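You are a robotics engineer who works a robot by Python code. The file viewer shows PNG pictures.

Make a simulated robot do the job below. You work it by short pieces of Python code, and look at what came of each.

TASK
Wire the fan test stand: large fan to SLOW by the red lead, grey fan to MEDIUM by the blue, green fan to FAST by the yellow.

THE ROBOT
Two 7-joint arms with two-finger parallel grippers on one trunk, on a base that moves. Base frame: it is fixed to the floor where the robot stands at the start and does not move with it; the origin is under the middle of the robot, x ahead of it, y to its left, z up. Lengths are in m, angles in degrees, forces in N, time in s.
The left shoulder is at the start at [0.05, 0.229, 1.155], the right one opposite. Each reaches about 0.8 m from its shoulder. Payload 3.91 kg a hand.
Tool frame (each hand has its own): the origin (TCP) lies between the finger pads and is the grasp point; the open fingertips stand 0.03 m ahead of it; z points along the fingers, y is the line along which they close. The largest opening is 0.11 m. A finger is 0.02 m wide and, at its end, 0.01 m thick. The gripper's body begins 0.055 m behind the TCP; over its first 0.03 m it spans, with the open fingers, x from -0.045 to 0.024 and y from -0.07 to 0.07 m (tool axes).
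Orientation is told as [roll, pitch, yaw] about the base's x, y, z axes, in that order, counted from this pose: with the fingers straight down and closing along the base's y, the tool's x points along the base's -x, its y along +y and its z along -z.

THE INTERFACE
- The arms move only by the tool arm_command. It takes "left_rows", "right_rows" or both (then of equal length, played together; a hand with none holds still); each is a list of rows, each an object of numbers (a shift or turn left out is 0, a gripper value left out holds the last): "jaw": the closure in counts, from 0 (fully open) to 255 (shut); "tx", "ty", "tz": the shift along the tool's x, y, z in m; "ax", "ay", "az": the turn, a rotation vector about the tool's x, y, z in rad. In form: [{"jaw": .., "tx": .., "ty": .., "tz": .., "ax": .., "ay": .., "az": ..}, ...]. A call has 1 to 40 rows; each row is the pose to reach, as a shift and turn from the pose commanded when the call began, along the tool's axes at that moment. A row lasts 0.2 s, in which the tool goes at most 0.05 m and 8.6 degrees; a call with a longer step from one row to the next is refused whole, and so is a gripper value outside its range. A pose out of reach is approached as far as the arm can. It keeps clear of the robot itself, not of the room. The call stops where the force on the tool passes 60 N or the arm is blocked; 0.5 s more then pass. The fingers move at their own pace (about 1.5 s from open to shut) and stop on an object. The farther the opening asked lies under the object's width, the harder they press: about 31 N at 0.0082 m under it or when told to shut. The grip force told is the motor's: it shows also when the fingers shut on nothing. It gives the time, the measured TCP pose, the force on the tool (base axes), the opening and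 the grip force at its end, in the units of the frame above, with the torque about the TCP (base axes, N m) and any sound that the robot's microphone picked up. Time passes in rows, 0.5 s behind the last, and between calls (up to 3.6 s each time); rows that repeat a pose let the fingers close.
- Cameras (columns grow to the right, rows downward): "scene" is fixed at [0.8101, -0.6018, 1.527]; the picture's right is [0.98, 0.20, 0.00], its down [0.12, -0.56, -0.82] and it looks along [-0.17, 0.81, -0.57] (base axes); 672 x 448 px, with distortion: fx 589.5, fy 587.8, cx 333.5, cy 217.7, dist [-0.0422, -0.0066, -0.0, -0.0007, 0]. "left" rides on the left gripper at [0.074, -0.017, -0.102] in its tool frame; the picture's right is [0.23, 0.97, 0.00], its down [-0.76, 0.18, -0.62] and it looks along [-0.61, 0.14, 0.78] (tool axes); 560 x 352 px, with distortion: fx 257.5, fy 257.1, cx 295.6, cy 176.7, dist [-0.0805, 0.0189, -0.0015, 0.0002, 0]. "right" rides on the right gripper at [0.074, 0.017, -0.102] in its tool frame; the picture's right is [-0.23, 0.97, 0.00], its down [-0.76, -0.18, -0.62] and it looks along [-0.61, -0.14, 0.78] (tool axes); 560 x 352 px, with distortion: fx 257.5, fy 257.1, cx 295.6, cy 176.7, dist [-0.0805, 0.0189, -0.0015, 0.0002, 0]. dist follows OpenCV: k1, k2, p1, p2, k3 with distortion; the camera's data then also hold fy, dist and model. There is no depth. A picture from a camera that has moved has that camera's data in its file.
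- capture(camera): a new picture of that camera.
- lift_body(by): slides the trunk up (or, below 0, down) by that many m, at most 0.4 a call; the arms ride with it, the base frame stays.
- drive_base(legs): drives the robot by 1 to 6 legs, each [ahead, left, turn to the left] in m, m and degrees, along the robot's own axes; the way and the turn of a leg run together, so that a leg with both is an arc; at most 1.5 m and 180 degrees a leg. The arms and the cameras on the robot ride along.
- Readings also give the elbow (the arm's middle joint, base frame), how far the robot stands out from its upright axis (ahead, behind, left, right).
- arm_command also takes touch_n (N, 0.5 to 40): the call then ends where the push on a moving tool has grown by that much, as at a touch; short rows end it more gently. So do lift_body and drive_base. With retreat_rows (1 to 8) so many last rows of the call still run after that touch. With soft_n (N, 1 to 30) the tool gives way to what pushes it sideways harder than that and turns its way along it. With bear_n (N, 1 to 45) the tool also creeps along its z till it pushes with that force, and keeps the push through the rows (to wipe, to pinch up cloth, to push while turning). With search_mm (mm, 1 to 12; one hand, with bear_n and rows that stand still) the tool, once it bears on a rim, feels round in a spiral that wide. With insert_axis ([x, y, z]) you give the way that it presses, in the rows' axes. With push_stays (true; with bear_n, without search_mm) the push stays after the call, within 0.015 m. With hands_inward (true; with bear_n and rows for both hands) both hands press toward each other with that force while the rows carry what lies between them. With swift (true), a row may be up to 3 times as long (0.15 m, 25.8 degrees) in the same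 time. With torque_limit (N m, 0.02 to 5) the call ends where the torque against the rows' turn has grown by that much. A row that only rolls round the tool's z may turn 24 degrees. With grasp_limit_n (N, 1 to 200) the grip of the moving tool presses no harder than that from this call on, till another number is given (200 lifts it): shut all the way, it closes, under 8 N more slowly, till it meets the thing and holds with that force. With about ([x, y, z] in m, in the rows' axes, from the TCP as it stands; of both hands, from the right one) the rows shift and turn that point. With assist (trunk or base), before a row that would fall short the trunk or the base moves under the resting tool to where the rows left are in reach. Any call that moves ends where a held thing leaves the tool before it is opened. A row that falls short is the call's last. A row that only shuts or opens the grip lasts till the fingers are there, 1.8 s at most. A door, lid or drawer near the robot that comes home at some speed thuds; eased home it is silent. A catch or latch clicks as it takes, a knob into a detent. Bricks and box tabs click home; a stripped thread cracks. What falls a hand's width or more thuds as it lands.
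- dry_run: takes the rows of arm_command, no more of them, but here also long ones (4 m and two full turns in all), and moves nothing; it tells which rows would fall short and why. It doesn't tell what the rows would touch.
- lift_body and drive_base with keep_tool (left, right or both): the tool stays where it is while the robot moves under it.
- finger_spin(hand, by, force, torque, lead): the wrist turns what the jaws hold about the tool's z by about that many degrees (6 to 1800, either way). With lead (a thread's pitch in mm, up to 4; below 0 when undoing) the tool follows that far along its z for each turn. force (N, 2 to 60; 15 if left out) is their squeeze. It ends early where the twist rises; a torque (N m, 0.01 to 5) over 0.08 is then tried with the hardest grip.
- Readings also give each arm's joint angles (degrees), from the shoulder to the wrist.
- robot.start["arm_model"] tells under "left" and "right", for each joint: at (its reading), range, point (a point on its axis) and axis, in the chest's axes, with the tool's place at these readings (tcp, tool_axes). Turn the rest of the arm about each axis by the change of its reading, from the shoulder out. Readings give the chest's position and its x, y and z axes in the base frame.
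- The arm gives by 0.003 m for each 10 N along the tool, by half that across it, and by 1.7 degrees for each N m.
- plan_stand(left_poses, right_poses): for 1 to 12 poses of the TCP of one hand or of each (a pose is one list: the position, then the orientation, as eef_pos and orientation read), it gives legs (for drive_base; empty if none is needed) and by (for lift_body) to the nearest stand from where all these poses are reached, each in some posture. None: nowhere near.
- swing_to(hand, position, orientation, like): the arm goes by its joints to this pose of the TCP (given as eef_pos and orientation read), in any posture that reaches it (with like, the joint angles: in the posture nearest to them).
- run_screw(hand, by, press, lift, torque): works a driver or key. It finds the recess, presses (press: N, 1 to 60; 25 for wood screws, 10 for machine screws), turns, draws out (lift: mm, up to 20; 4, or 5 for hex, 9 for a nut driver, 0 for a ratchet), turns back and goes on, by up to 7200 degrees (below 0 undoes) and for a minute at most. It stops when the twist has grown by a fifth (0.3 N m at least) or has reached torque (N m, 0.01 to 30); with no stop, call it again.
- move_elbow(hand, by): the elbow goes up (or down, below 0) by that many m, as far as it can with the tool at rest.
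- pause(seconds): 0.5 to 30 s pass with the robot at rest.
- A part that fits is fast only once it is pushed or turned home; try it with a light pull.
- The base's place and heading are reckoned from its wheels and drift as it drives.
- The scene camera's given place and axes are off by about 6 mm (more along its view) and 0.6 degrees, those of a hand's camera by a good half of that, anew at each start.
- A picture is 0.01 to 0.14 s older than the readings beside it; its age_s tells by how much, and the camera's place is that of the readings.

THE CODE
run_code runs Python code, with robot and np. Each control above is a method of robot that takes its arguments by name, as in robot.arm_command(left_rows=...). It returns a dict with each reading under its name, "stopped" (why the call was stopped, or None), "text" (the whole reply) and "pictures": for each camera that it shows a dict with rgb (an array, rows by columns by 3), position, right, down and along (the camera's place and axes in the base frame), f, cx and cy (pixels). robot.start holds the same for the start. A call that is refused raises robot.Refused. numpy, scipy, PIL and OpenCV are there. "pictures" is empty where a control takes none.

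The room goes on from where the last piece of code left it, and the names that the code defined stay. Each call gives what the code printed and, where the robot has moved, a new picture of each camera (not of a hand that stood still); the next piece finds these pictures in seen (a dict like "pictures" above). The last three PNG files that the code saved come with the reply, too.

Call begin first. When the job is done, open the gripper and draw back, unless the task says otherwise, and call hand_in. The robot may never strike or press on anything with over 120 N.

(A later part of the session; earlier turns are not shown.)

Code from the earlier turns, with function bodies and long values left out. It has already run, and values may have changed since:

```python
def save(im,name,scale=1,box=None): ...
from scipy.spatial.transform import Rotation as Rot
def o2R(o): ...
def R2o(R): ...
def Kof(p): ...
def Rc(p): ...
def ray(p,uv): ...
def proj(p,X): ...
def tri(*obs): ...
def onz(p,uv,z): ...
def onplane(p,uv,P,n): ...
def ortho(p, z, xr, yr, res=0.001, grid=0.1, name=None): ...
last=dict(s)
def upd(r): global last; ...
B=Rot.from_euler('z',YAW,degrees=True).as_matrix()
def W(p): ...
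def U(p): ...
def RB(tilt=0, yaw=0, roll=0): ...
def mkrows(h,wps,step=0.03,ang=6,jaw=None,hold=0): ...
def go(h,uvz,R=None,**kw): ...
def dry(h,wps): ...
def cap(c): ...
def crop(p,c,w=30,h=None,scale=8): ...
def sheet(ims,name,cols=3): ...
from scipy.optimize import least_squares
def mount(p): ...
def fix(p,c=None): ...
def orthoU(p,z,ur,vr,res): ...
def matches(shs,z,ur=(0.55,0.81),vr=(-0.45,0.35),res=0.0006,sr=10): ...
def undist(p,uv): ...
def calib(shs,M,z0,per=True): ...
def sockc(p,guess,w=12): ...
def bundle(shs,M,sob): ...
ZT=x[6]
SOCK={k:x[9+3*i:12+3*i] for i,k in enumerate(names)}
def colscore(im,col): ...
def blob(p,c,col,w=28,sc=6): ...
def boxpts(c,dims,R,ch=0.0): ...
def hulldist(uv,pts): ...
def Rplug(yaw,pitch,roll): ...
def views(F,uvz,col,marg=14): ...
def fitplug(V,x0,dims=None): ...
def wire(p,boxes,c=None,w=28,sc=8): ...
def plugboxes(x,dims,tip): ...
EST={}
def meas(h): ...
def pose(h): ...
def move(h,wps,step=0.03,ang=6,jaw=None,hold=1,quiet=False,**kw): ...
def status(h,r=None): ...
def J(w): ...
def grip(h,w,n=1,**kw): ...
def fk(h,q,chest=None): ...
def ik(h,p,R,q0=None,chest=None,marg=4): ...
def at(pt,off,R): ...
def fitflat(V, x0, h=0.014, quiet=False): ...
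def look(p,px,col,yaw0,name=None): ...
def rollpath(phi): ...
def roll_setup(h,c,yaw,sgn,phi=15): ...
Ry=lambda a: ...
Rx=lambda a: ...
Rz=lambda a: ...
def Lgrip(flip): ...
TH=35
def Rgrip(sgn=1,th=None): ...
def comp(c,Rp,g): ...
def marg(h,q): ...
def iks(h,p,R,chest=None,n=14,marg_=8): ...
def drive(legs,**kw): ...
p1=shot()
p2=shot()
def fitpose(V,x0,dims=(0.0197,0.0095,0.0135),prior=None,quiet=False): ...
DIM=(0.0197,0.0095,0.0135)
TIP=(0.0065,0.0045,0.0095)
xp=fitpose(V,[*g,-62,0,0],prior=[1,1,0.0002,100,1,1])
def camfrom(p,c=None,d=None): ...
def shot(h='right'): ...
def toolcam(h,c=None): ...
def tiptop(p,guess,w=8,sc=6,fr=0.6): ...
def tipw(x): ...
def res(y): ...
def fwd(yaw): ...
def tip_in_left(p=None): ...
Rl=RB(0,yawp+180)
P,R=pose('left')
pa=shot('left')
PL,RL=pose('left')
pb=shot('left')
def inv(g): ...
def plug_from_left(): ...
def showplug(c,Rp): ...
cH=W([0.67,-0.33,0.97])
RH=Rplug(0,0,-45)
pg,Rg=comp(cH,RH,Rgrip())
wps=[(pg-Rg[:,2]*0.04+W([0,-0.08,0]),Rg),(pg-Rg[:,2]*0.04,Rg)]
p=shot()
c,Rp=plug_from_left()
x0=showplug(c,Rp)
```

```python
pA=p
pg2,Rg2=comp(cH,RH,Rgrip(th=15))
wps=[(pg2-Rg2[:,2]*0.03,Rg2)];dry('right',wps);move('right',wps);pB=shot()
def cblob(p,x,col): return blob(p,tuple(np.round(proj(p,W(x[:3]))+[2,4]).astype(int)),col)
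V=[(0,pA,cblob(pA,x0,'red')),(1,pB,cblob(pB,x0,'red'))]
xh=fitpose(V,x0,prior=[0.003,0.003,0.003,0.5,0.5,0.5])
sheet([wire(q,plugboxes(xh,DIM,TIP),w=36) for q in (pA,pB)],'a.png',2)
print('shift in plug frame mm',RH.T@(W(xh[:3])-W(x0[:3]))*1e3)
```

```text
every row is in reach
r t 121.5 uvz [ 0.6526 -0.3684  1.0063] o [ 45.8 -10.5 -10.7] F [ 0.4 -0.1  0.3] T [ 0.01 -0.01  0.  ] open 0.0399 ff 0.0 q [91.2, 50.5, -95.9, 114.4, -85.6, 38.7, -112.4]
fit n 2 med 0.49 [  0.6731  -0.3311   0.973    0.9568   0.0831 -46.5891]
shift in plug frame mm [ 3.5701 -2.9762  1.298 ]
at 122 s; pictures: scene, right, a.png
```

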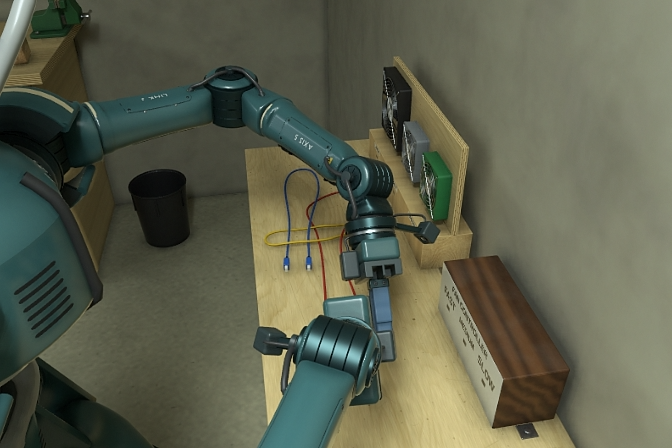

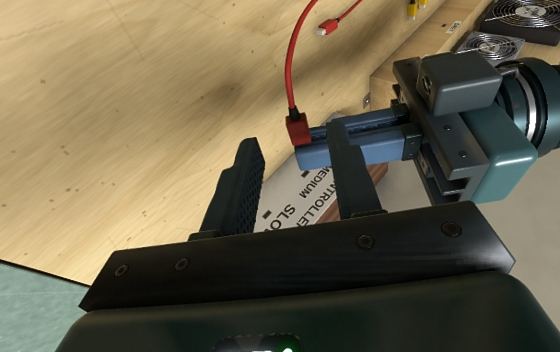

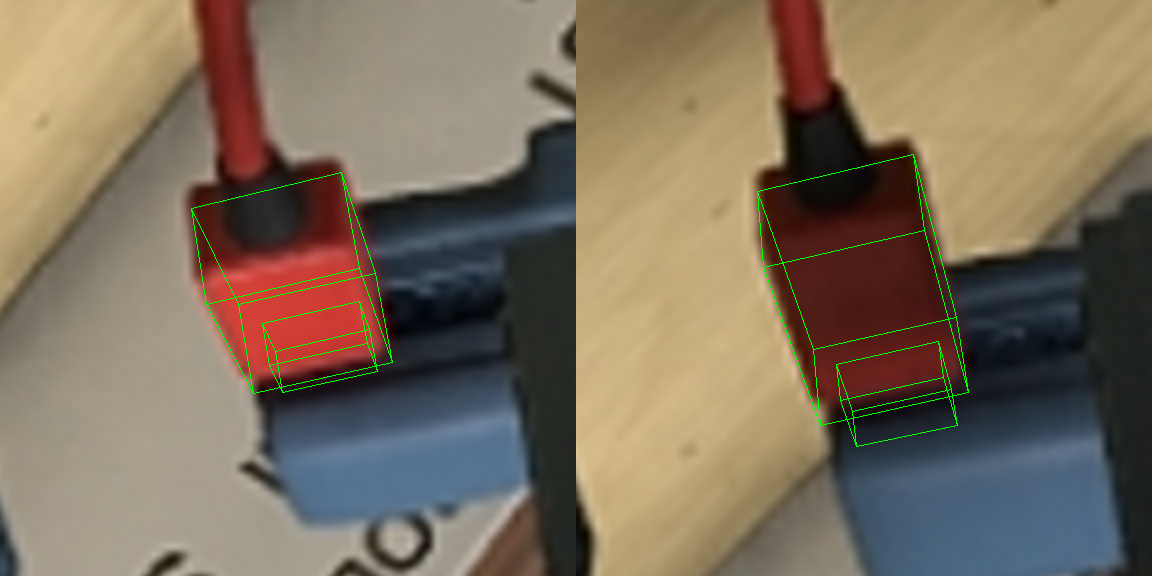

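```python
from scipy.ndimage import map_coordinates
def bootpts(c,Rp):
    a=np.linspace(0,2*np.pi,12,endpoint=False);L=DIM[0]/2
    return c+np.concatenate([np.c_[np.full(12,x),r*np.cos(a),r*np.sin(a)] for x,r in((-L,0.0042),(-L-0.009,0.003),(-L-0.016,0.0025))])@Rp.T
def fingerboxes(p,op):
    return [boxpts(p['tcp']+p['R']@[0,sg_*(op/2+0.006),0.0],(0.0205,0.012,0.06),p['R']) for sg_ in(-1,1)]
def edgeobs(p,x,col,sr=3,occl=()):
    c=W(x[:3]);Rp=Rplug(*x[3:6]);h=np.array(DIM)/2;cam=Rp.T@(p['position']-c);im=p['rgb'].astype(float)
    occ=[proj(p,bootpts(c,Rp))]+[proj(p,o) for o in occl];out=[]
    cc=proj(p,c)
    for k in range(3):
        i,j=[a for a in range(3) if a!=k]
        for si in(-1,1):
            for sj in(-1,1):
                vi=cam[i]*si>h[i];vj=cam[j]*sj>h[j]
                if vi==vj: continue
                n=int(h[k]*2/0.001)
                for t in np.linspace(-h[k]+0.0015,h[k]-0.0015,n):
                    L=np.zeros(3);L[k]=t;L[i]=si*(h[i]-0.0003);L[j]=sj*(h[j]-0.0003);L2=L.copy();L2[k]+=0.001
                    a,b=proj(p,c+np.array([L,L2])@Rp.T);d=b-a
                    if np.linalg.norm(d)<0.3: continue
                    nn=np.array([d[1],-d[0]])/np.linalg.norm(d)
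                    if nn@(a-cc)<0: nn=-nn
                    if any(hulldist(o,a[None])[0]<1.0 for o in occ): continue
                    ss=np.arange(-sr-1.5,sr+1.51,0.25);q=a+ss[:,None]*nn
                    v=np.stack([map_coordinates(im[...,ch_],[q[:,1],q[:,0]],order=1,mode='nearest') for ch_ in range(3)],1)
                    g=np.linalg.norm(v[4:]-v[:-4],axis=1);sc_=colscore(v,col);idx=np.arange(6,len(ss)-6)
                    w=g[idx-2]*(sc_[idx-6]>0)*(sc_[idx-6]-sc_[idx+6]>0.05)
                    if w.max()<8: continue
                    m=idx[w.argmax()];gg=g[m-4:m+1];e=(ss[m-2:m+3]*gg**4).sum()/(gg**4).sum()
                    out.append((L,a+e*nn,nn))
    return out
def edgefit(ps,x0,col,prior,occl=None,srs=(4,2.5,1.5),quiet=False):
    x0=np.array(x0,float);sc=np.array([1,1,1,1000,1000,1000.]);x=x0.copy()
    for sr in srs:
        O=[edgeobs(p,x,col,sr,occl[i] if occl else ()) for i,p in enumerate(ps)]
        O=[(p,np.array([a[0] for a in o]),np.array([a[1] for a in o]),np.array([a[2] for a in o])) for p,o in zip(ps,O) if o]
        def res(y):
            z=y*sc;e=np.concatenate([((proj(p,W(z[:3])+L@Rplug(*z[3:6]).T).reshape(-1,2)-q)*n).sum(1) for p,L,q,n in O])
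            e=np.sign(e)*np.sqrt(2*(np.sqrt(1+(e/0.4)**2)-1))*0.4
            return np.r_[e/1.0,(z-x0)/np.array(prior)]
        o=least_squares(res,x/sc,x_scale=0.001);x=o.x*sc
    if not quiet: print('edgefit pts',[len(a[1]) for a in O],'med',np.median(abs(o.fun[:-6])).round(2),x)
    return x
xh=edgefit([pA,pB],x0,'red',[0.003,0.003,0.003,1.5,1.5,1.5],srs=(5,4,2.5,1.5))
sheet([wire(q,plugboxes(xh,DIM,TIP),w=36) for q in (pA,pB)],'a.png',2)
print('shift in plug frame mm',RH.T@(W(xh[:3])-W(x0[:3]))*1e3)
for q in (pA,pB):
    xx=edgefit([q],x0,'red',[0.002,0.002,0.002,1.5,1.5,1.5],srs=(5,4,2.5,1.5));print(RH.T@(W(xx[:3])-W(x0[:3]))*1e3)
edgefit([p1,p2],xp,'red',[0.003,0.003,0.003,5,5,5])
```

```text
edgefit pts [72, 71] med 0.3 [  0.6708  -0.3313   0.9733  -0.0984  -1.1789 -43.4731]
shift in plug frame mm [ 1.3222 -3.3307  1.3522]
edgefit pts [71] med 0.24 [  0.6687  -0.3318   0.9739  -0.1658  -1.1883 -44.2513]
[-0.8099 -4.1167  1.4295]
edgefit pts [71] med 0.24 [  0.6702  -0.3318   0.9741   0.0562  -0.7344 -43.8473]
[ 0.6755 -4.2758  1.573 ]
edgefit pts [67, 66] med 0.16 [  0.691   -0.3641   0.8673 -73.2942  -0.634   -2.8544]
at 122 s; pictures: a.png
```

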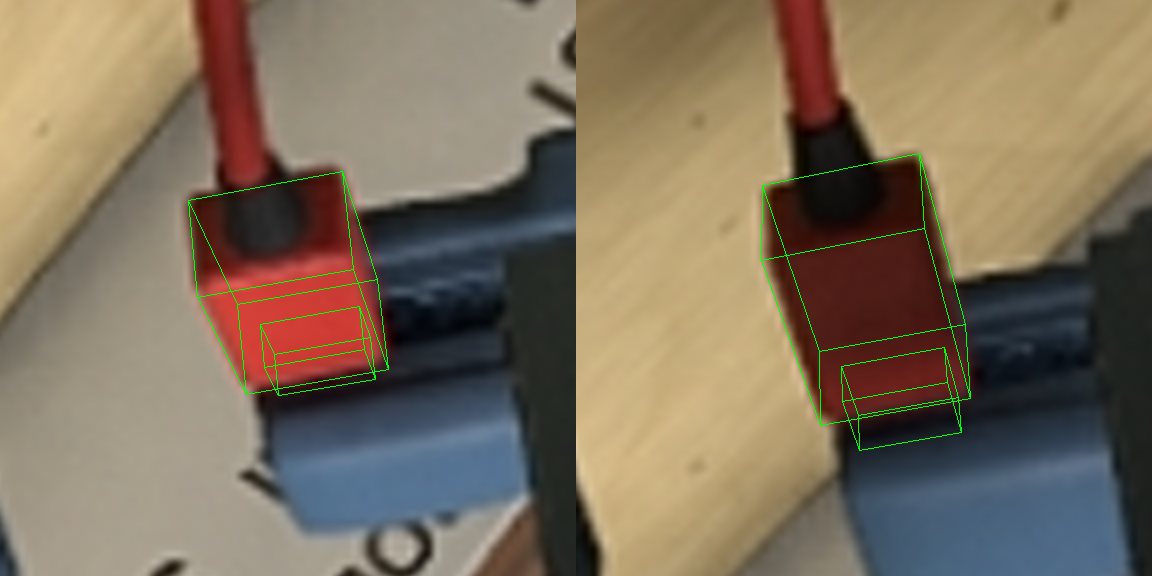

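```python
cP=W(x0[:3])+RH@[0.0005,-0.0036,0.0014]
pg,Rg=comp(cP,RH,Rgrip())
move('right',[(pg-Rg[:,2]*0.03,Rg)],jaw=J(0.028),hold=2)
move('right',[(pg,Rg)],step=0.004,touch_n=4)
p=shot();xg=showplug(cP,RH)
def intool(h,x):
    P,R=pose(h);Rr_=R.T@Rplug(*x[3:6]);return R.T@(W(x[:3])-P),Rr_
xx=edgefit([p],xg,'red',[0.001,0.002,0.002,1,1,1],occl=[fingerboxes(p,0.028)]);print(RH.T@(W(xx[:3])-cP)*1e3)
sheet([wire(p,plugboxes(xx,DIM,TIP),w=40),crop(cap('scene'),(372,342),40,40,8),crop(cap('left'),(295,160),40,40,8)],'a.png',2)
status('left')
```

```text
r t 122.8 uvz [ 0.6338 -0.361   1.002 ] o [ 50.4 -23.8 -26.1] F [ 1.   0.1 -0.2] T [ 0.02 -0.02 -0.02] open 0.0277 ff 0.0 q [84.7, 51.3, -94.4, 129.7, -138.4, 44.2, -67.2]
r t 124.9 uvz [ 0.6526 -0.3438  0.9851] o [ 50.3 -23.7 -26. ] F [ 0.  -0.8  0.4] T [0.05 0.02 0.01] open 0.0277 ff 0.0 q [82.1, 46.6, -95.1, 124.4, -141.6, 43.0, -66.2]
edgefit pts [72] med 0.27 [  0.6691  -0.3309   0.9727  -0.0744  -0.838  -44.9539]
[-0.9503  0.9562 -0.2455]
l t 124.9 uvz [ 0.6899 -0.3127  0.987 ] o [  44.9    0.4 -180.3] F [-0.7  0.4 -0.1] T [-0.03 -0.01 -0.04] open 0.0039 ff 30.9 q [89.4, 29.7, -96.4, 88.2, -60.0, 47.2, 44.2]
at 125 s; pictures: scene, right, a.png
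```

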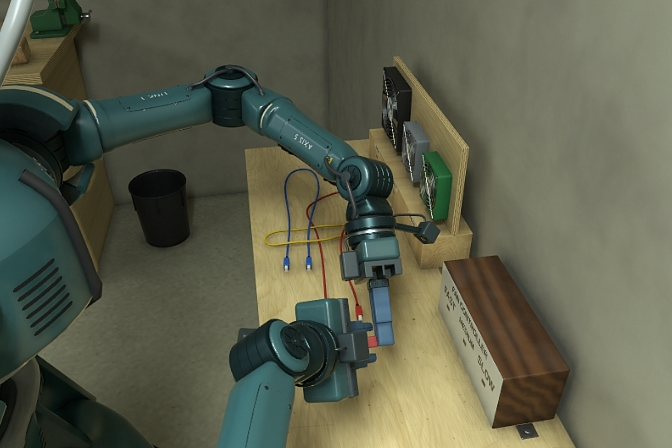

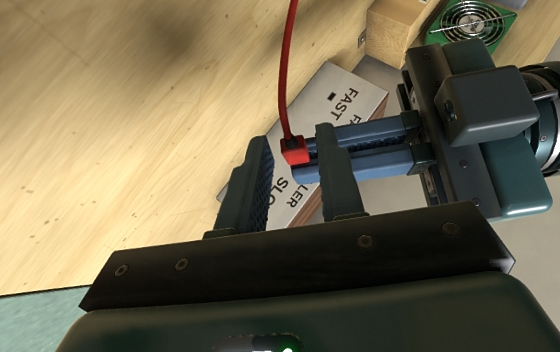

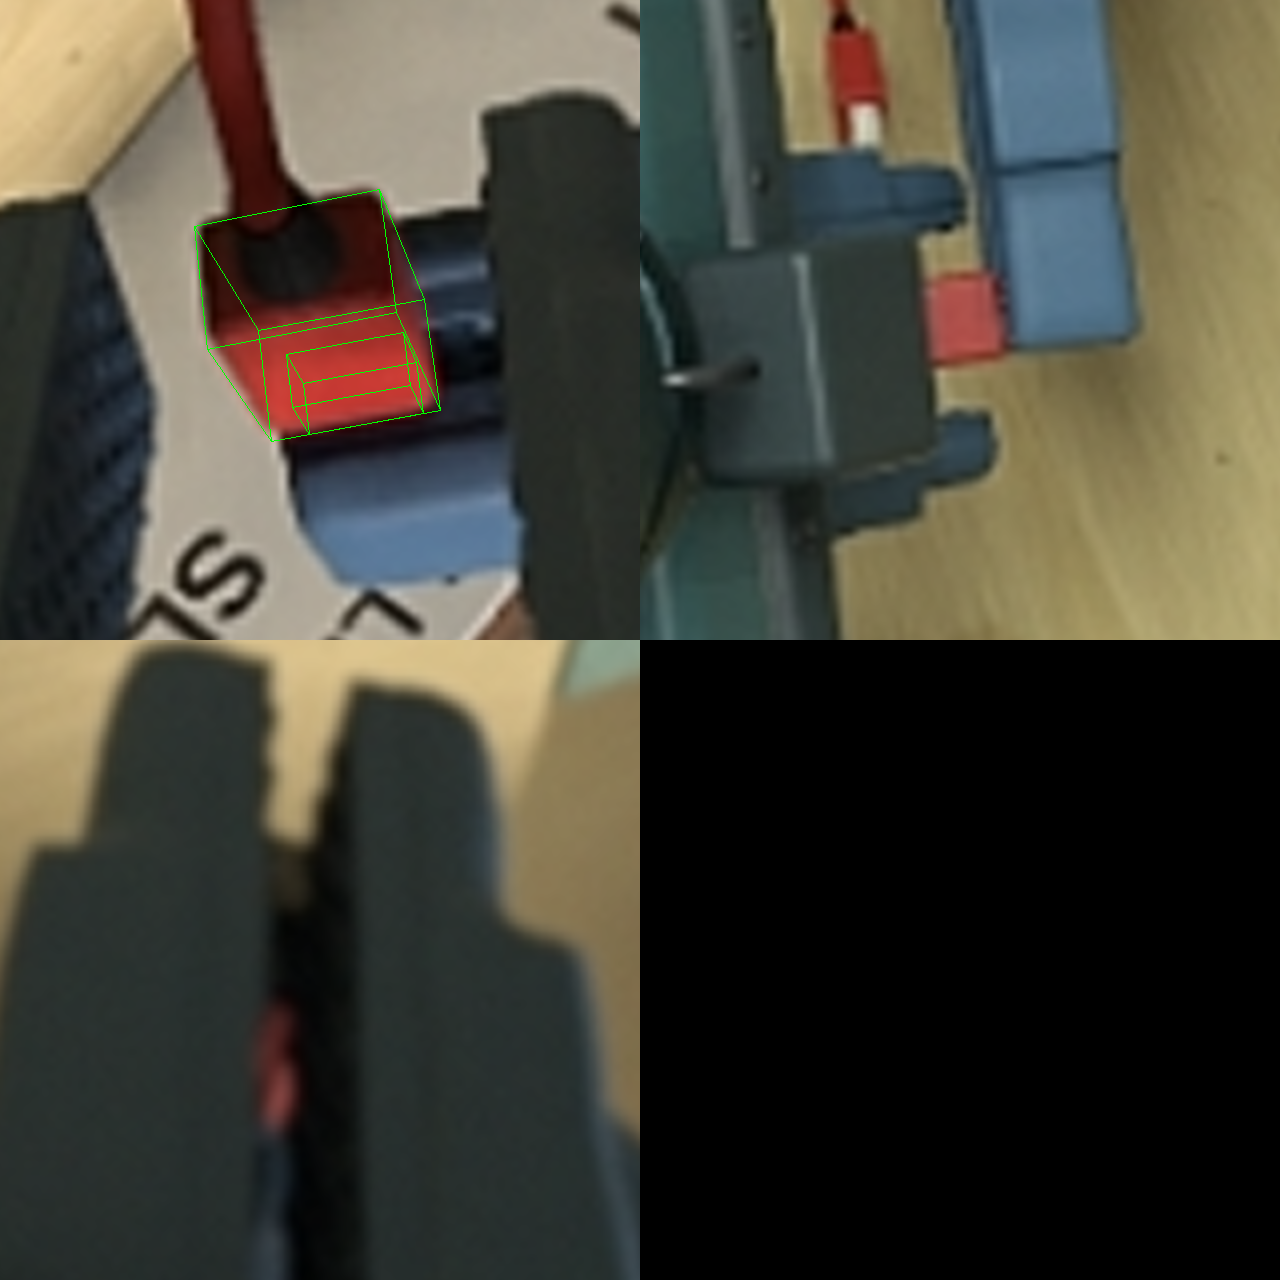

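```python
grip('right',0,n=2,grasp_limit_n=200);status('left')
p=shot();sa=cap('scene')
grip('left',0.02)
P,R=pose('left')
move('left',[(P-R[:,2]*0.03+W([0.006,0,0]),R),(P-R[:,2]*0.06+W([0,0.10,0.0]),R)],step=0.015)
status('right');pH=shot();sb=cap('scene')
sheet([crop(p,(295,150),40,40,8),crop(pH,(295,150),40,40,8),crop(sa,(372,342),40,40,8),crop(sb,(372,342),40,40,8)],'a.png',2)
```

```text
r t 126.2 uvz [ 0.6525 -0.3441  0.985 ] o [ 50.9 -23.8 -26.2] F [ 0.6 -0.4  0.4] T [ 0.02 -0.01 -0.01] open 0.0129 ff 30.7 q [81.7, 46.8, -94.9, 124.4, -142.1, 42.5, -65.9]
l t 126.2 uvz [ 0.6898 -0.3129  0.9871] o [  44.9    0.4 -180.3] F [-0.3 -0.4 -1.2] T [-0.03  0.02  0.04] open 0.0039 ff 31.1 q [89.4, 29.7, -96.4, 88.2, -59.9, 47.2, 44.2]
l t 127.0 uvz [ 0.6897 -0.3129  0.9871] o [  44.9    0.3 -179.9] F [ 0.1 -0.3 -0.2] T [0.04 0.04 0.03] open 0.0198 ff 0.2 q [89.5, 29.8, -96.6, 88.6, -60.3, 46.7, 44.9]
l t 129.8 uvz [ 0.6911 -0.1697  1.0306] o [  44.9    0.4 -179.8] F [-0.5  0.2 -0.7] T [-0.02  0.02  0.02] open 0.0198 ff 0.1 q [90.7, 49.7, -90.6, 92.1, -53.3, 61.3, 32.5]
r t 129.8 uvz [ 0.6524 -0.3441  0.9849] o [ 50.8 -23.8 -26.2] F [-0.   0.2  0.1] T [ 0.03 -0.03 -0.02] open 0.0129 ff 31.3 q [81.7, 46.8, -94.9, 124.4, -142.1, 42.5, -65.9]
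at 130 s; pictures: scene, right, left, a.png
```

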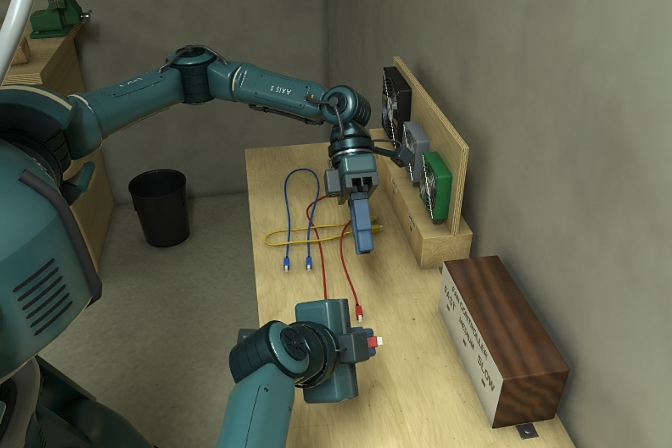

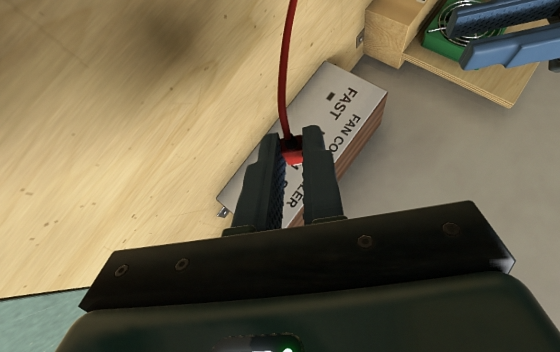

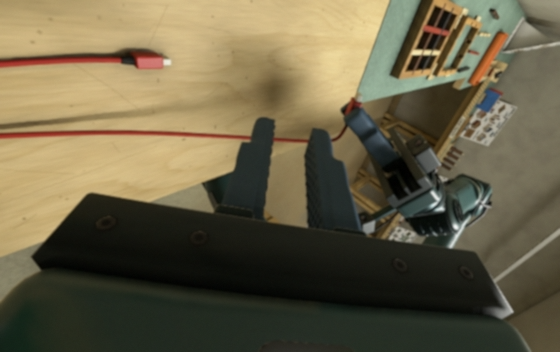

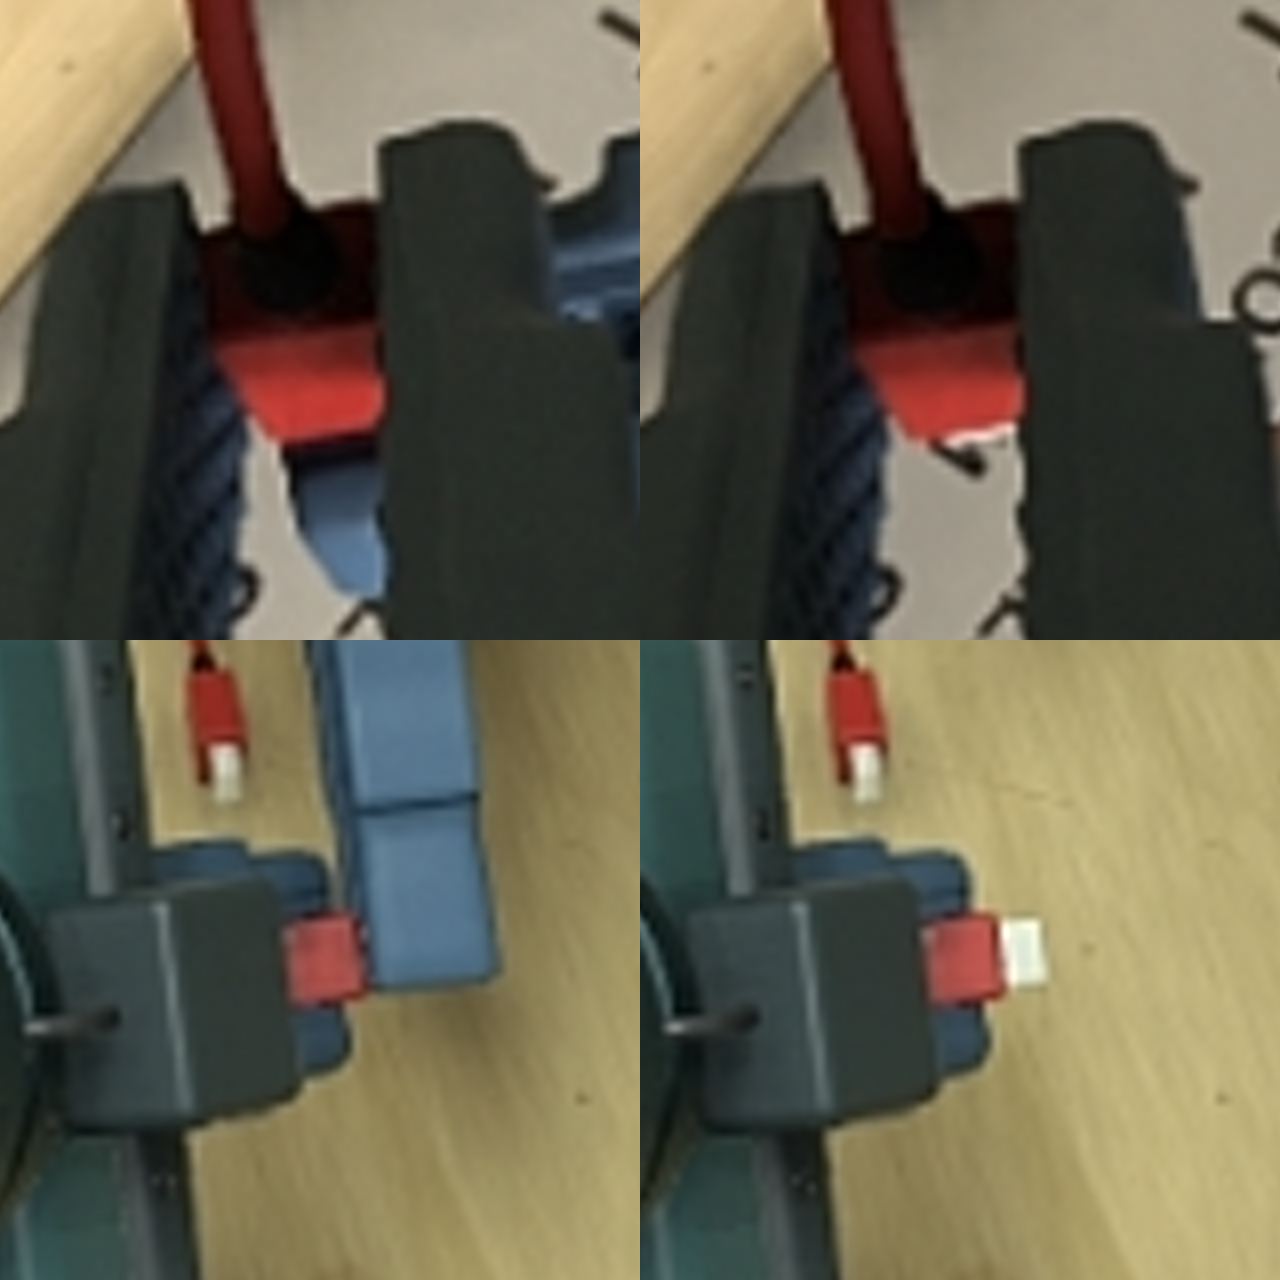

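```python
DIM=(0.0197,0.0092,0.0133)
def x_from_tool(p,g): return showplug(p['tcp']+p['R']@g[0],p['R']@g[1])
def inhand_fit(p,col,g0,op=0.0133):
    # plug centred between the pads, pads flat on its narrow sides: free are tool x, z and the pitch about tool y
    def G(y): return np.array([y[0],y[3],y[1]]),Ry(y[2]*1000)@g0[1]
    y0=np.array([g0[0][0],g0[0][2],0,0]);y=y0.copy()
    ax=g0[1][:,0]
    for sr in (2.5,1.5):
        o=edgeobs(p,x_from_tool(p,G(y)),col,sr,[fingerboxes(p,op)[1]]);L,q,n=[np.array([a[i] for a in o]) for i in range(3)]
        def res(y):
            t,Rr_=G(y);e=((proj(p,p['tcp']+(t+L@Rr_.T)@p['R'].T)-q)*n).sum(1);d=t-g0[0]
            return np.r_[e/1.0,d@ax/0.0007,np.linalg.norm(d-ax*(d@ax))/0.003,y[2]*1000/1.0,y[3]/0.0005]
        r_=least_squares(res,y,x_scale=0.001);y=r_.x
    print('inhand n',len(L),'med',np.median(abs(r_.fun[:-4])).round(2),'mm/deg',(y-y0)*1e3);return G(y)
g_nom=inv(Rgrip());print(g_nom[0],intool('right',xx)[0])
gP=inhand_fit(pH,'red',(intool('right',xx)[0]*[1,0,1],g_nom[1]))
save(wire(pH,plugboxes(x_from_tool(pH,gP),DIM,TIP),w=30,sc=12),'a.png')
def tiptool(g): return g[0]+g[1][:,0]*(DIM[0]/2+TIP[0])
print('tip in tool',tiptool(gP))
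FY=0.5
Ri=RB(TH,FY)
def attip(uvz,R=None): 
    R=Ri if R is None else R
    return at(uvz,tiptool(gP),R),R
wps=[attip([0.72,-0.35,0.96],RB(TH,0,20)),attip([0.76,-0.362,0.92]),attip([0.79,-0.362,0.895])]
dry('right',wps);move('right',wps[:2],step=0.015,ang=4);s1=shot();move('right',wps[2:],step=0.01);s2=shot()
save(s2,'b.png',2)
```

```text
[-0.0037  0.      0.025 ] [-0.0026 -0.0001  0.025 ]
inhand n 39 med 0.22 mm/deg [ 0.1878 -0.413  -1.4655 -0.2395]
tip in tool [-0.016  -0.0002  0.0336]
every row is in reach
r t 132.8 uvz [ 0.7275 -0.3617  0.937 ] o [ -0.1 -35.2   0.6] F [-0.2 -0.2  0.3] T [ 0.03 -0.01 -0.01] open 0.0129 ff 30.7 q [94.6, 23.5, -108.6, 100.9, -126.1, 68.3, -90.8]
r t 134.0 uvz [ 0.7559 -0.3616  0.9127] o [ -0.1 -35.2   0.6] F [-0.6 -0.3  0.2] T [-0.02  0.02  0.  ] open 0.0129 ff 30.9 q [91.4, 21.1, -109.5, 92.5, -127.0, 63.7, -94.2]
at 134 s; pictures: scene, right, a.png, b.png
```

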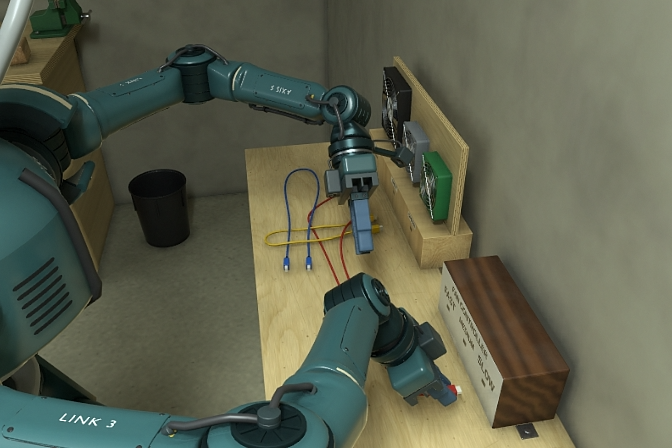

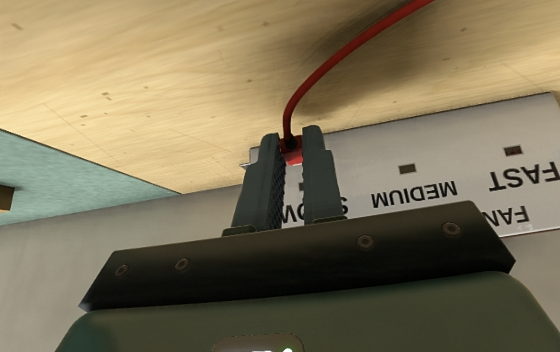

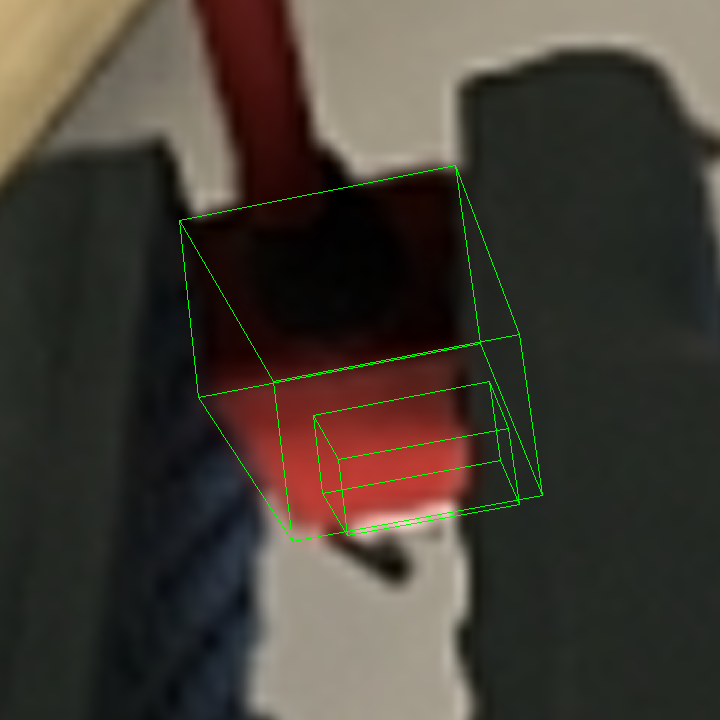

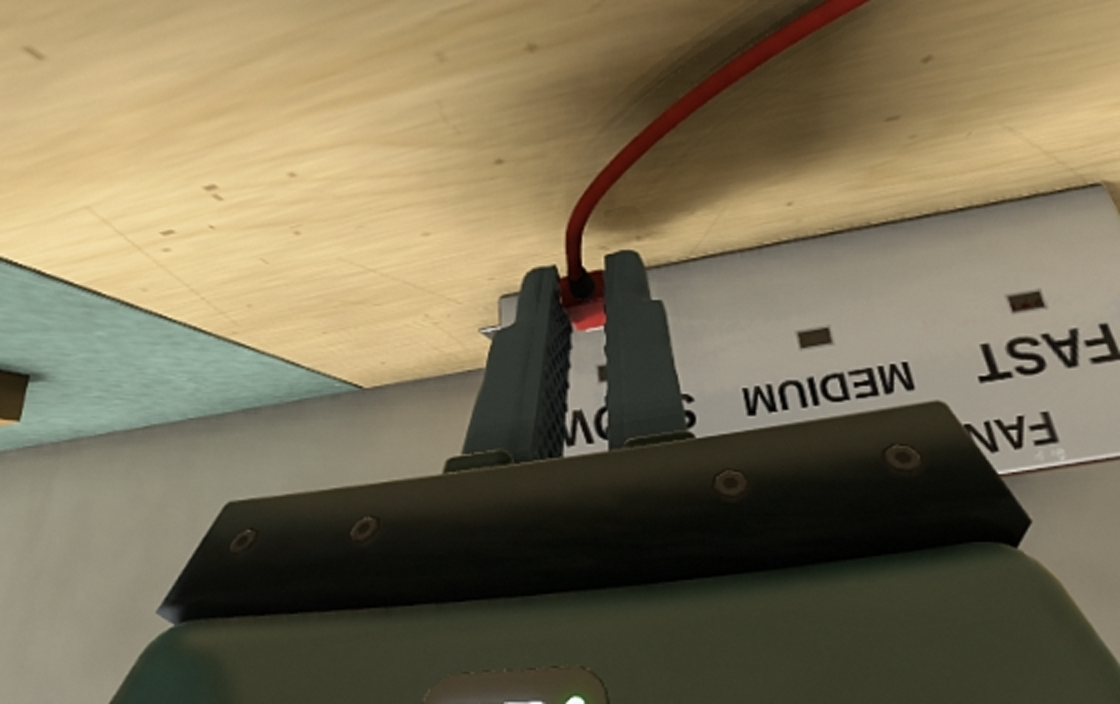

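```python
for k,gs in (('MEDIUM',(407,168)),('FAST',(512,150))):
    c=sockc(s2,gs).mean(0);print(k,U(onplane(s2,c,W(SOCK[k]+[0.004,0,0]),B[:,0])),U(onz(s2,c,0.9028)))
print('base edge',[U(onz(s2,q,ZT)) for q in [(251,147.5),(340,131),(450,110),(551,92)]])
def tipnow(): 
    P,R=pose('right');return U(P+R@tiptool(gP))
move('right',[attip([0.812,-0.3595,0.894])],step=0.008)
r=move('right',[attip([0.830,-0.3595,0.894])],step=0.001,touch_n=2.5,hold=0)
print('tip',tipnow());s3=shot();save(crop(s3,(295,165),40,40,10),'a.png')
```

```text
MEDIUM [ 0.8225 -0.2877  0.9033] [ 0.8245 -0.2871  0.9028]
FAST [ 0.8221 -0.2118  0.9034] [ 0.8241 -0.2104  0.9028]
base edge [array([ 0.8279, -0.4062,  0.8609]), array([ 0.8287, -0.3299,  0.8609]), array([ 0.827 , -0.2422,  0.8609]), array([ 0.8272, -0.1638,  0.8609])]
r t 135.1 uvz [ 0.7791 -0.3582  0.9119] o [  0.  -35.2   0.6] F [ 0.1  0.3 -0.1] T [ 0.03 -0.01  0.01] open 0.0129 ff 31.3 q [90.8, 19.1, -109.0, 86.4, -125.1, 61.6, -98.0]
r t 137.9 uvz [ 0.7878 -0.3604  0.9112] o [  0.  -35.2   0.6] F [-1.2  0.2  0.3] T [-0.02 -0.02 -0.01] open 0.0129 ff 31.3 q [90.6, 18.6, -108.8, 84.3, -124.3, 60.8, -99.6]
STOPPED stopped in row 11 (right hand): the force on the tool changed by as much as was asked; the commanded pose now lies on the row's line, as far along as the tool got
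  >> stopped in row 11 (right hand): the force on the tool changed by as much as was asked; the commanded pose now lies on the row's line, as far along as the tool got
tip [ 0.8203 -0.3603  0.893 ]
at 138 s; pictures: scene, right, a.png
```

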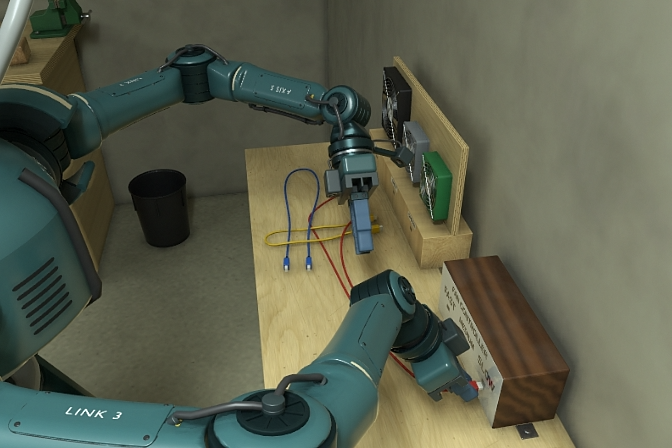

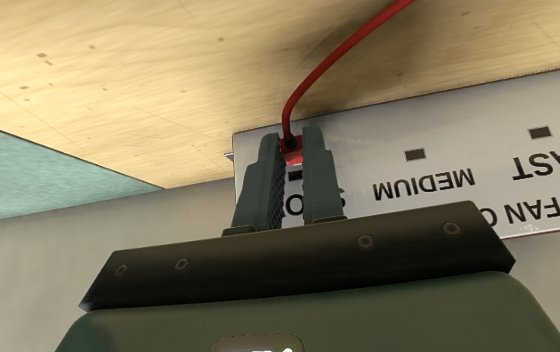

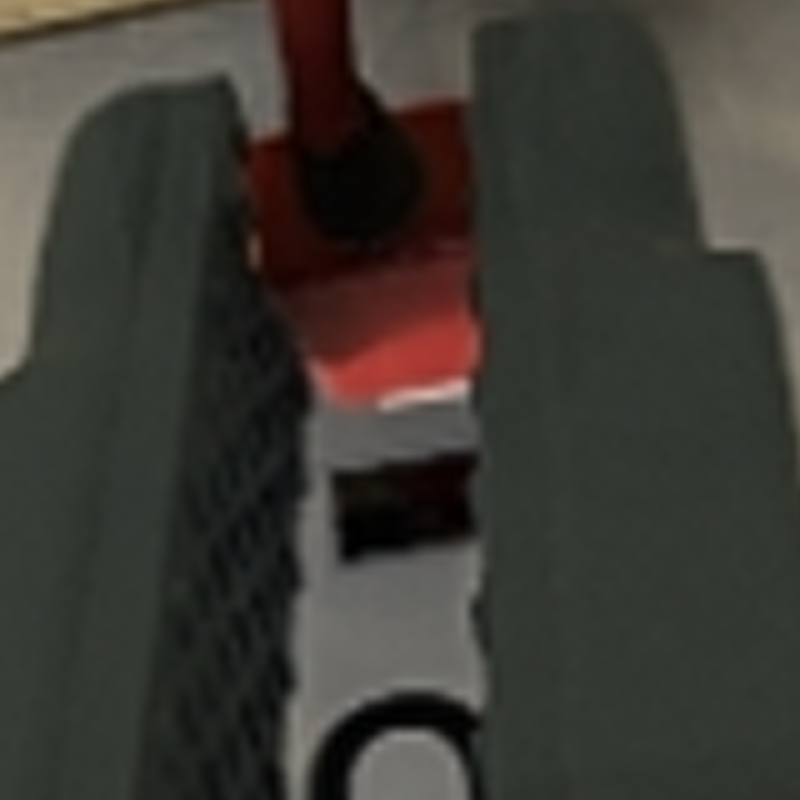

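```python
def cpx(xy,c=(295,165),w=40,sc=10): return np.array(c)-w+(np.array(xy,float)-(sc-1)/2)/sc
t=tipnow();nrm=W(fwd(FY))
for du in (0,0.002):
    f=lambda xy:U(onplane(s3,cpx(xy),W(t+[du,0,0]),nrm))
    a,b,c_=f((340,563)),f((331,474)),f((380,410))
    print('sock top-right',a,'bottom-right',b,'tip top-right',c_,'model',t+[0,-TIP[2]/2,TIP[1]/2])
    print(' medium',U(onplane(s3,sockc(s3,(415,154)).mean(0),W(t+[du,0,0]),nrm)),'fast',U(onplane(s3,sockc(s3,(541,132),w=16).mean(0),W(t+[du,0,0]),nrm)))
```

```text
sock top-right [ 0.8204 -0.3689  0.9059] bottom-right [ 0.8204 -0.3689  0.8999] tip top-right [ 0.8203 -0.3651  0.8961] model [ 0.8203 -0.365   0.8952]
 medium [ 0.8197 -0.2893  0.9028] fast [ 0.819  -0.2147  0.9028]
sock top-right [ 0.8224 -0.3693  0.9053] bottom-right [ 0.8224 -0.3692  0.8992] tip top-right [ 0.8223 -0.3654  0.8954] model [ 0.8203 -0.365   0.8952]
 medium [ 0.8216 -0.2886  0.9022] fast [ 0.821  -0.2131  0.9022]
at 138 s; pictures: none, as the robot has not moved
```

```python
face=t[0];tv,tz=t[1]-0.0029,t[2]+0.0095
move('right',[attip([face-0.003,t[1],t[2]]),attip([face-0.003,tv,tz])],step=0.004,hold=2)
s4=shot()
print('medium check',U(onplane(s4,sockc(s4,tuple(np.round(proj(s4,W([face-0.0006,-0.2893,0.9028]))).astype(int))).mean(0),W(t),nrm))-tipnow())
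r=move('right',[attip([face+0.005,tv,tz])],step=0.001,touch_n=4,hold=0)
print('tip',tipnow(),'depth',tipnow()[0]-face);s5=shot();sheet([crop(s4,(295,165),30,30,10),crop(s5,(295,165),30,30,10)],'a.png',2)
```

```text
r t 139.2 uvz [ 0.7853 -0.3637  0.9223] o [  0.1 -34.8   0.5] F [0.  0.3 0.7] T [-0.05  0.01 -0.03] open 0.0129 ff 31.2 q [91.7, 19.5, -108.3, 85.7, -122.9, 61.7, -100.2]
medium check [ 0.0022  0.0743 -0.0002]
r t 141.0 uvz [ 0.7874 -0.3615  0.9218] o [  0.1 -34.8   0.5] F [-0.3 -0.2  0.3] T [ 0.03 -0.01 -0.01] open 0.0129 ff 30.7 q [91.6, 19.1, -108.2, 84.6, -122.6, 61.4, -100.9]
STOPPED stopped in row 6 (right hand): the force on the tool changed by as much as was asked; the commanded pose now lies on the row's line, as far along as the tool got
  >> stopped in row 6 (right hand): the force on the tool changed by as much as was asked; the commanded pose now lies on the row's line, as far along as the tool got
tip [ 0.8197 -0.3614  0.9033] depth -0.0005582744955235919
at 141 s; pictures: scene, right, a.png
```

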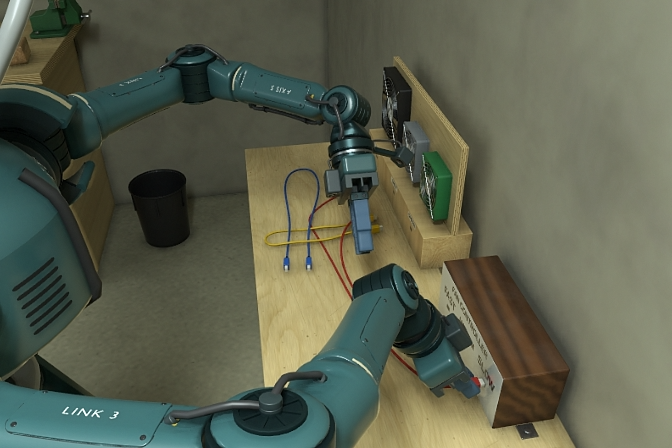

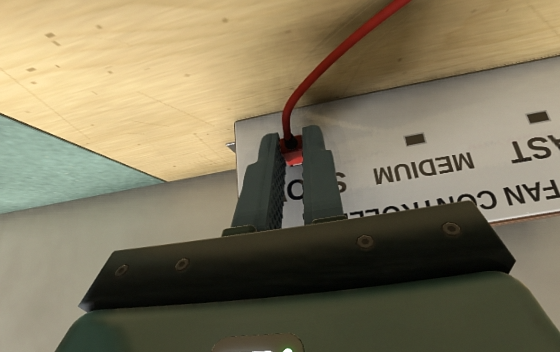

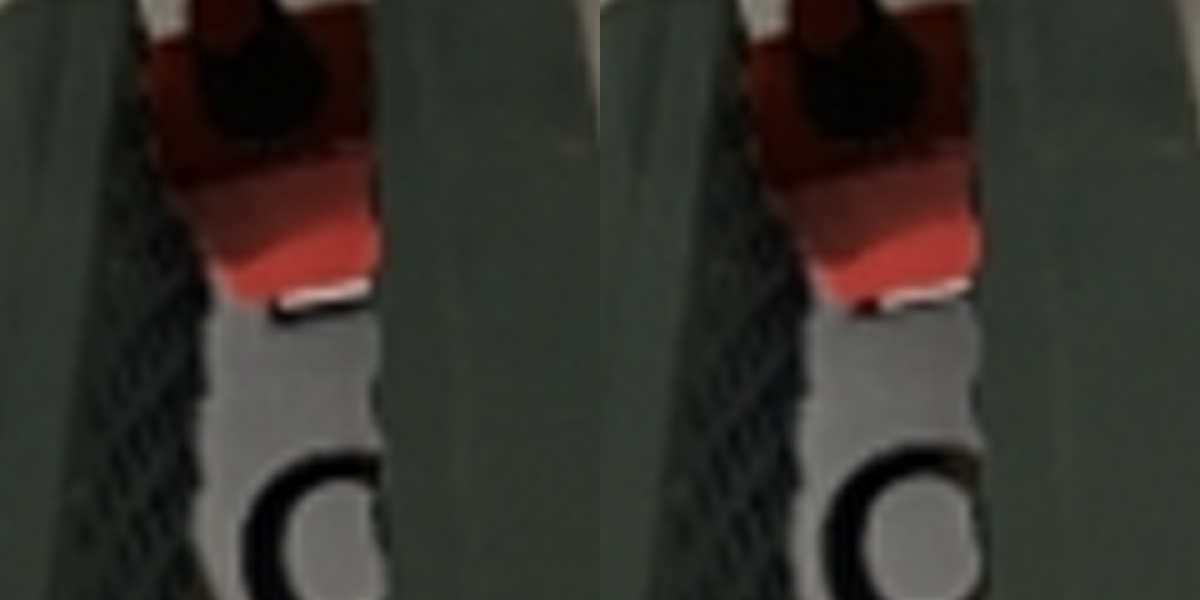

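```python
def nudge(d,h='right',**kw):
    P,R=pose(h);return move(h,[(P+W(d),R)],**kw)
nudge([-0.001,-0.001,-0.0005],hold=2);s6=shot()
def press(n,search=None,rows=3):
    P,R=pose('right');axis=R.T@W(fwd(FY))
    kw=dict(bear_n=n,insert_axis=[float(a) for a in axis])
    if search: kw['search_mm']=search
    r=upd(robot.arm_command(right_rows=[{'tx':0.0}]*rows,**kw));EST['right']=meas('right')+(1,);status('right',r);print('tip',tipnow(),'depth mm',round((tipnow()[0]-face)*1e3,1));return r
r=press(12,2)
s7=shot();sheet([crop(s6,(295,165),30,30,10),crop(s7,(295,165),30,30,10),crop(cap('scene'),(478,385),30,30,10)],'a.png',3)
```

```text
r t 141.7 uvz [ 0.7864 -0.3638  0.921 ] o [  0.1 -34.9   0.4] F [-1.9 -0.   3.2] T [ 0.03 -0.03  0.03] open 0.0129 ff 31.4 q [91.6, 19.6, -108.3, 85.2, -123.0, 61.3, -100.6]
r t 145.4 uvz [ 0.7948 -0.3623  0.9232] o [ -0.3 -32.8   0.8] F [-3.1 -0.2  2.1] T [ 0.   -0.02  0.05] open 0.0129 ff 31.0 q [91.5, 18.3, -107.5, 81.4, -119.0, 61.2, -105.0]
STOPPED stopped in row 3 (right hand): it sank and bears again, or is held from two sides; the commanded pose is now the measured one
  >> the right tool went since the first touch: [0.0058, 0.0026, 0.0011]
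  >> heard: snap
  >> stopped in row 3 (right hand): it sank and bears again, or is held from two sides; the commanded pose is now the measured one
tip [ 0.8265 -0.3623  0.9036] depth mm 6.2
at 145 s; pictures: scene, right, a.png
```

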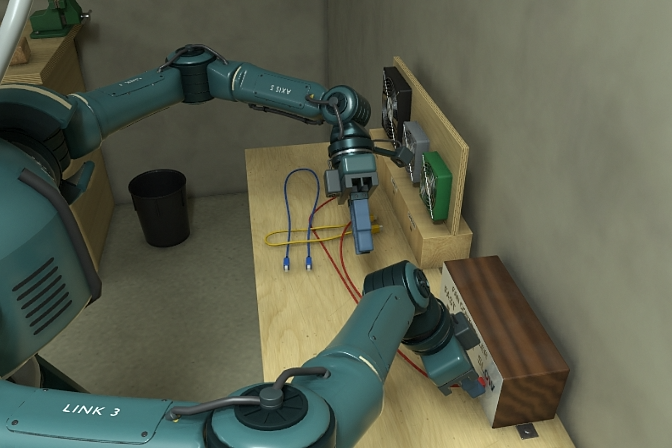

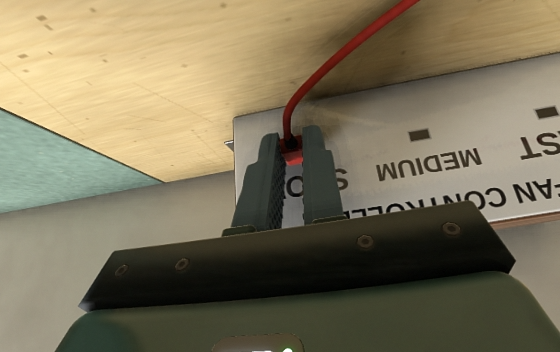

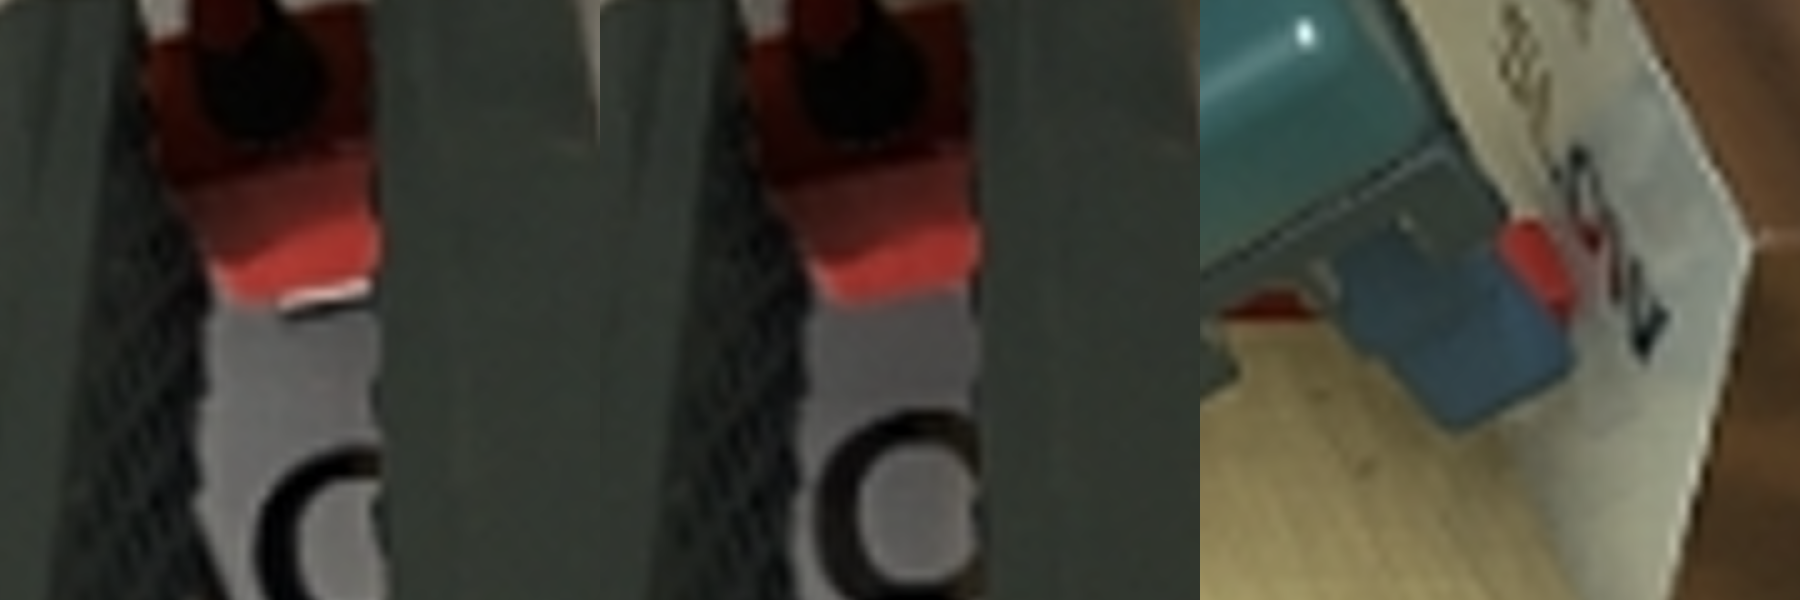

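```python
def mf(): return np.round(U(last['right_mean force']),1)
r=upd(robot.pause(seconds=0.6));print(mf(),tipnow())
for i in range(4):
    r=upd(robot.arm_command(right_rows=[dict(zip(('tx','ty','tz'),[float(a) for a in pose('right')[1].T@W([-0.0004,0,0])]))]*4));print(i,mf(),U(meas('right')[0]),[l for l in r['text'].split('\n') if 'heard' in l])
    if mf()[0]>1.8: break
```

```text
[-2.9  0.1  3.2] [ 0.8265 -0.3623  0.9036]
0 [-3.2  0.4  2.4] [ 0.7948 -0.3623  0.9231] []
1 [-0.3  0.   2.2] [ 0.7947 -0.3622  0.9231] []
2 [ 0.4 -0.4  2.8] [ 0.7947 -0.3622  0.9231] []
3 [0.3 0.1 2.3] [ 0.7947 -0.3622  0.9231] []
at 150 s; pictures: scene
```

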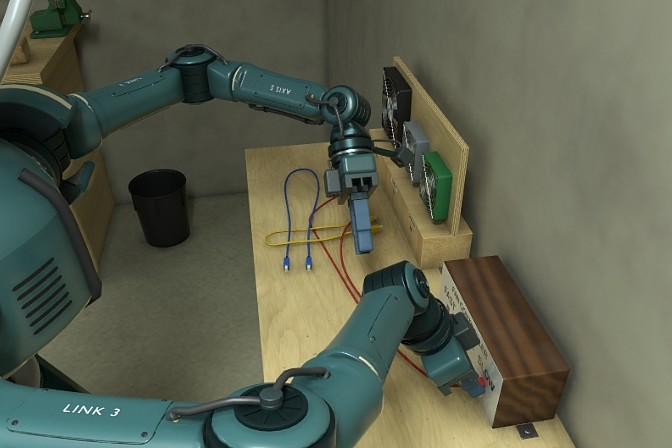

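```python
def rel(d,n=4,**kw):
    r=upd(robot.arm_command(right_rows=[dict(zip(('tx','ty','tz'),[float(a) for a in pose('right')[1].T@W(d)]))]*n,**kw));print(mf(),U(meas('right')[0]),r['stopped'],[l for l in r['text'].split('\n') if 'heard' in l]);return r
for i in range(4):
    rel([-0.0004,0,0])
    if mf()[0]>1.8: break
s8=shot();sheet([crop(s7,(295,165),30,30,10),crop(s8,(295,165),30,30,10)],'a.png',2)
```

```text
[ 2.5 -0.1  2.5] [ 0.7947 -0.3622  0.923 ] None []
at 151 s; pictures: scene, a.png
```

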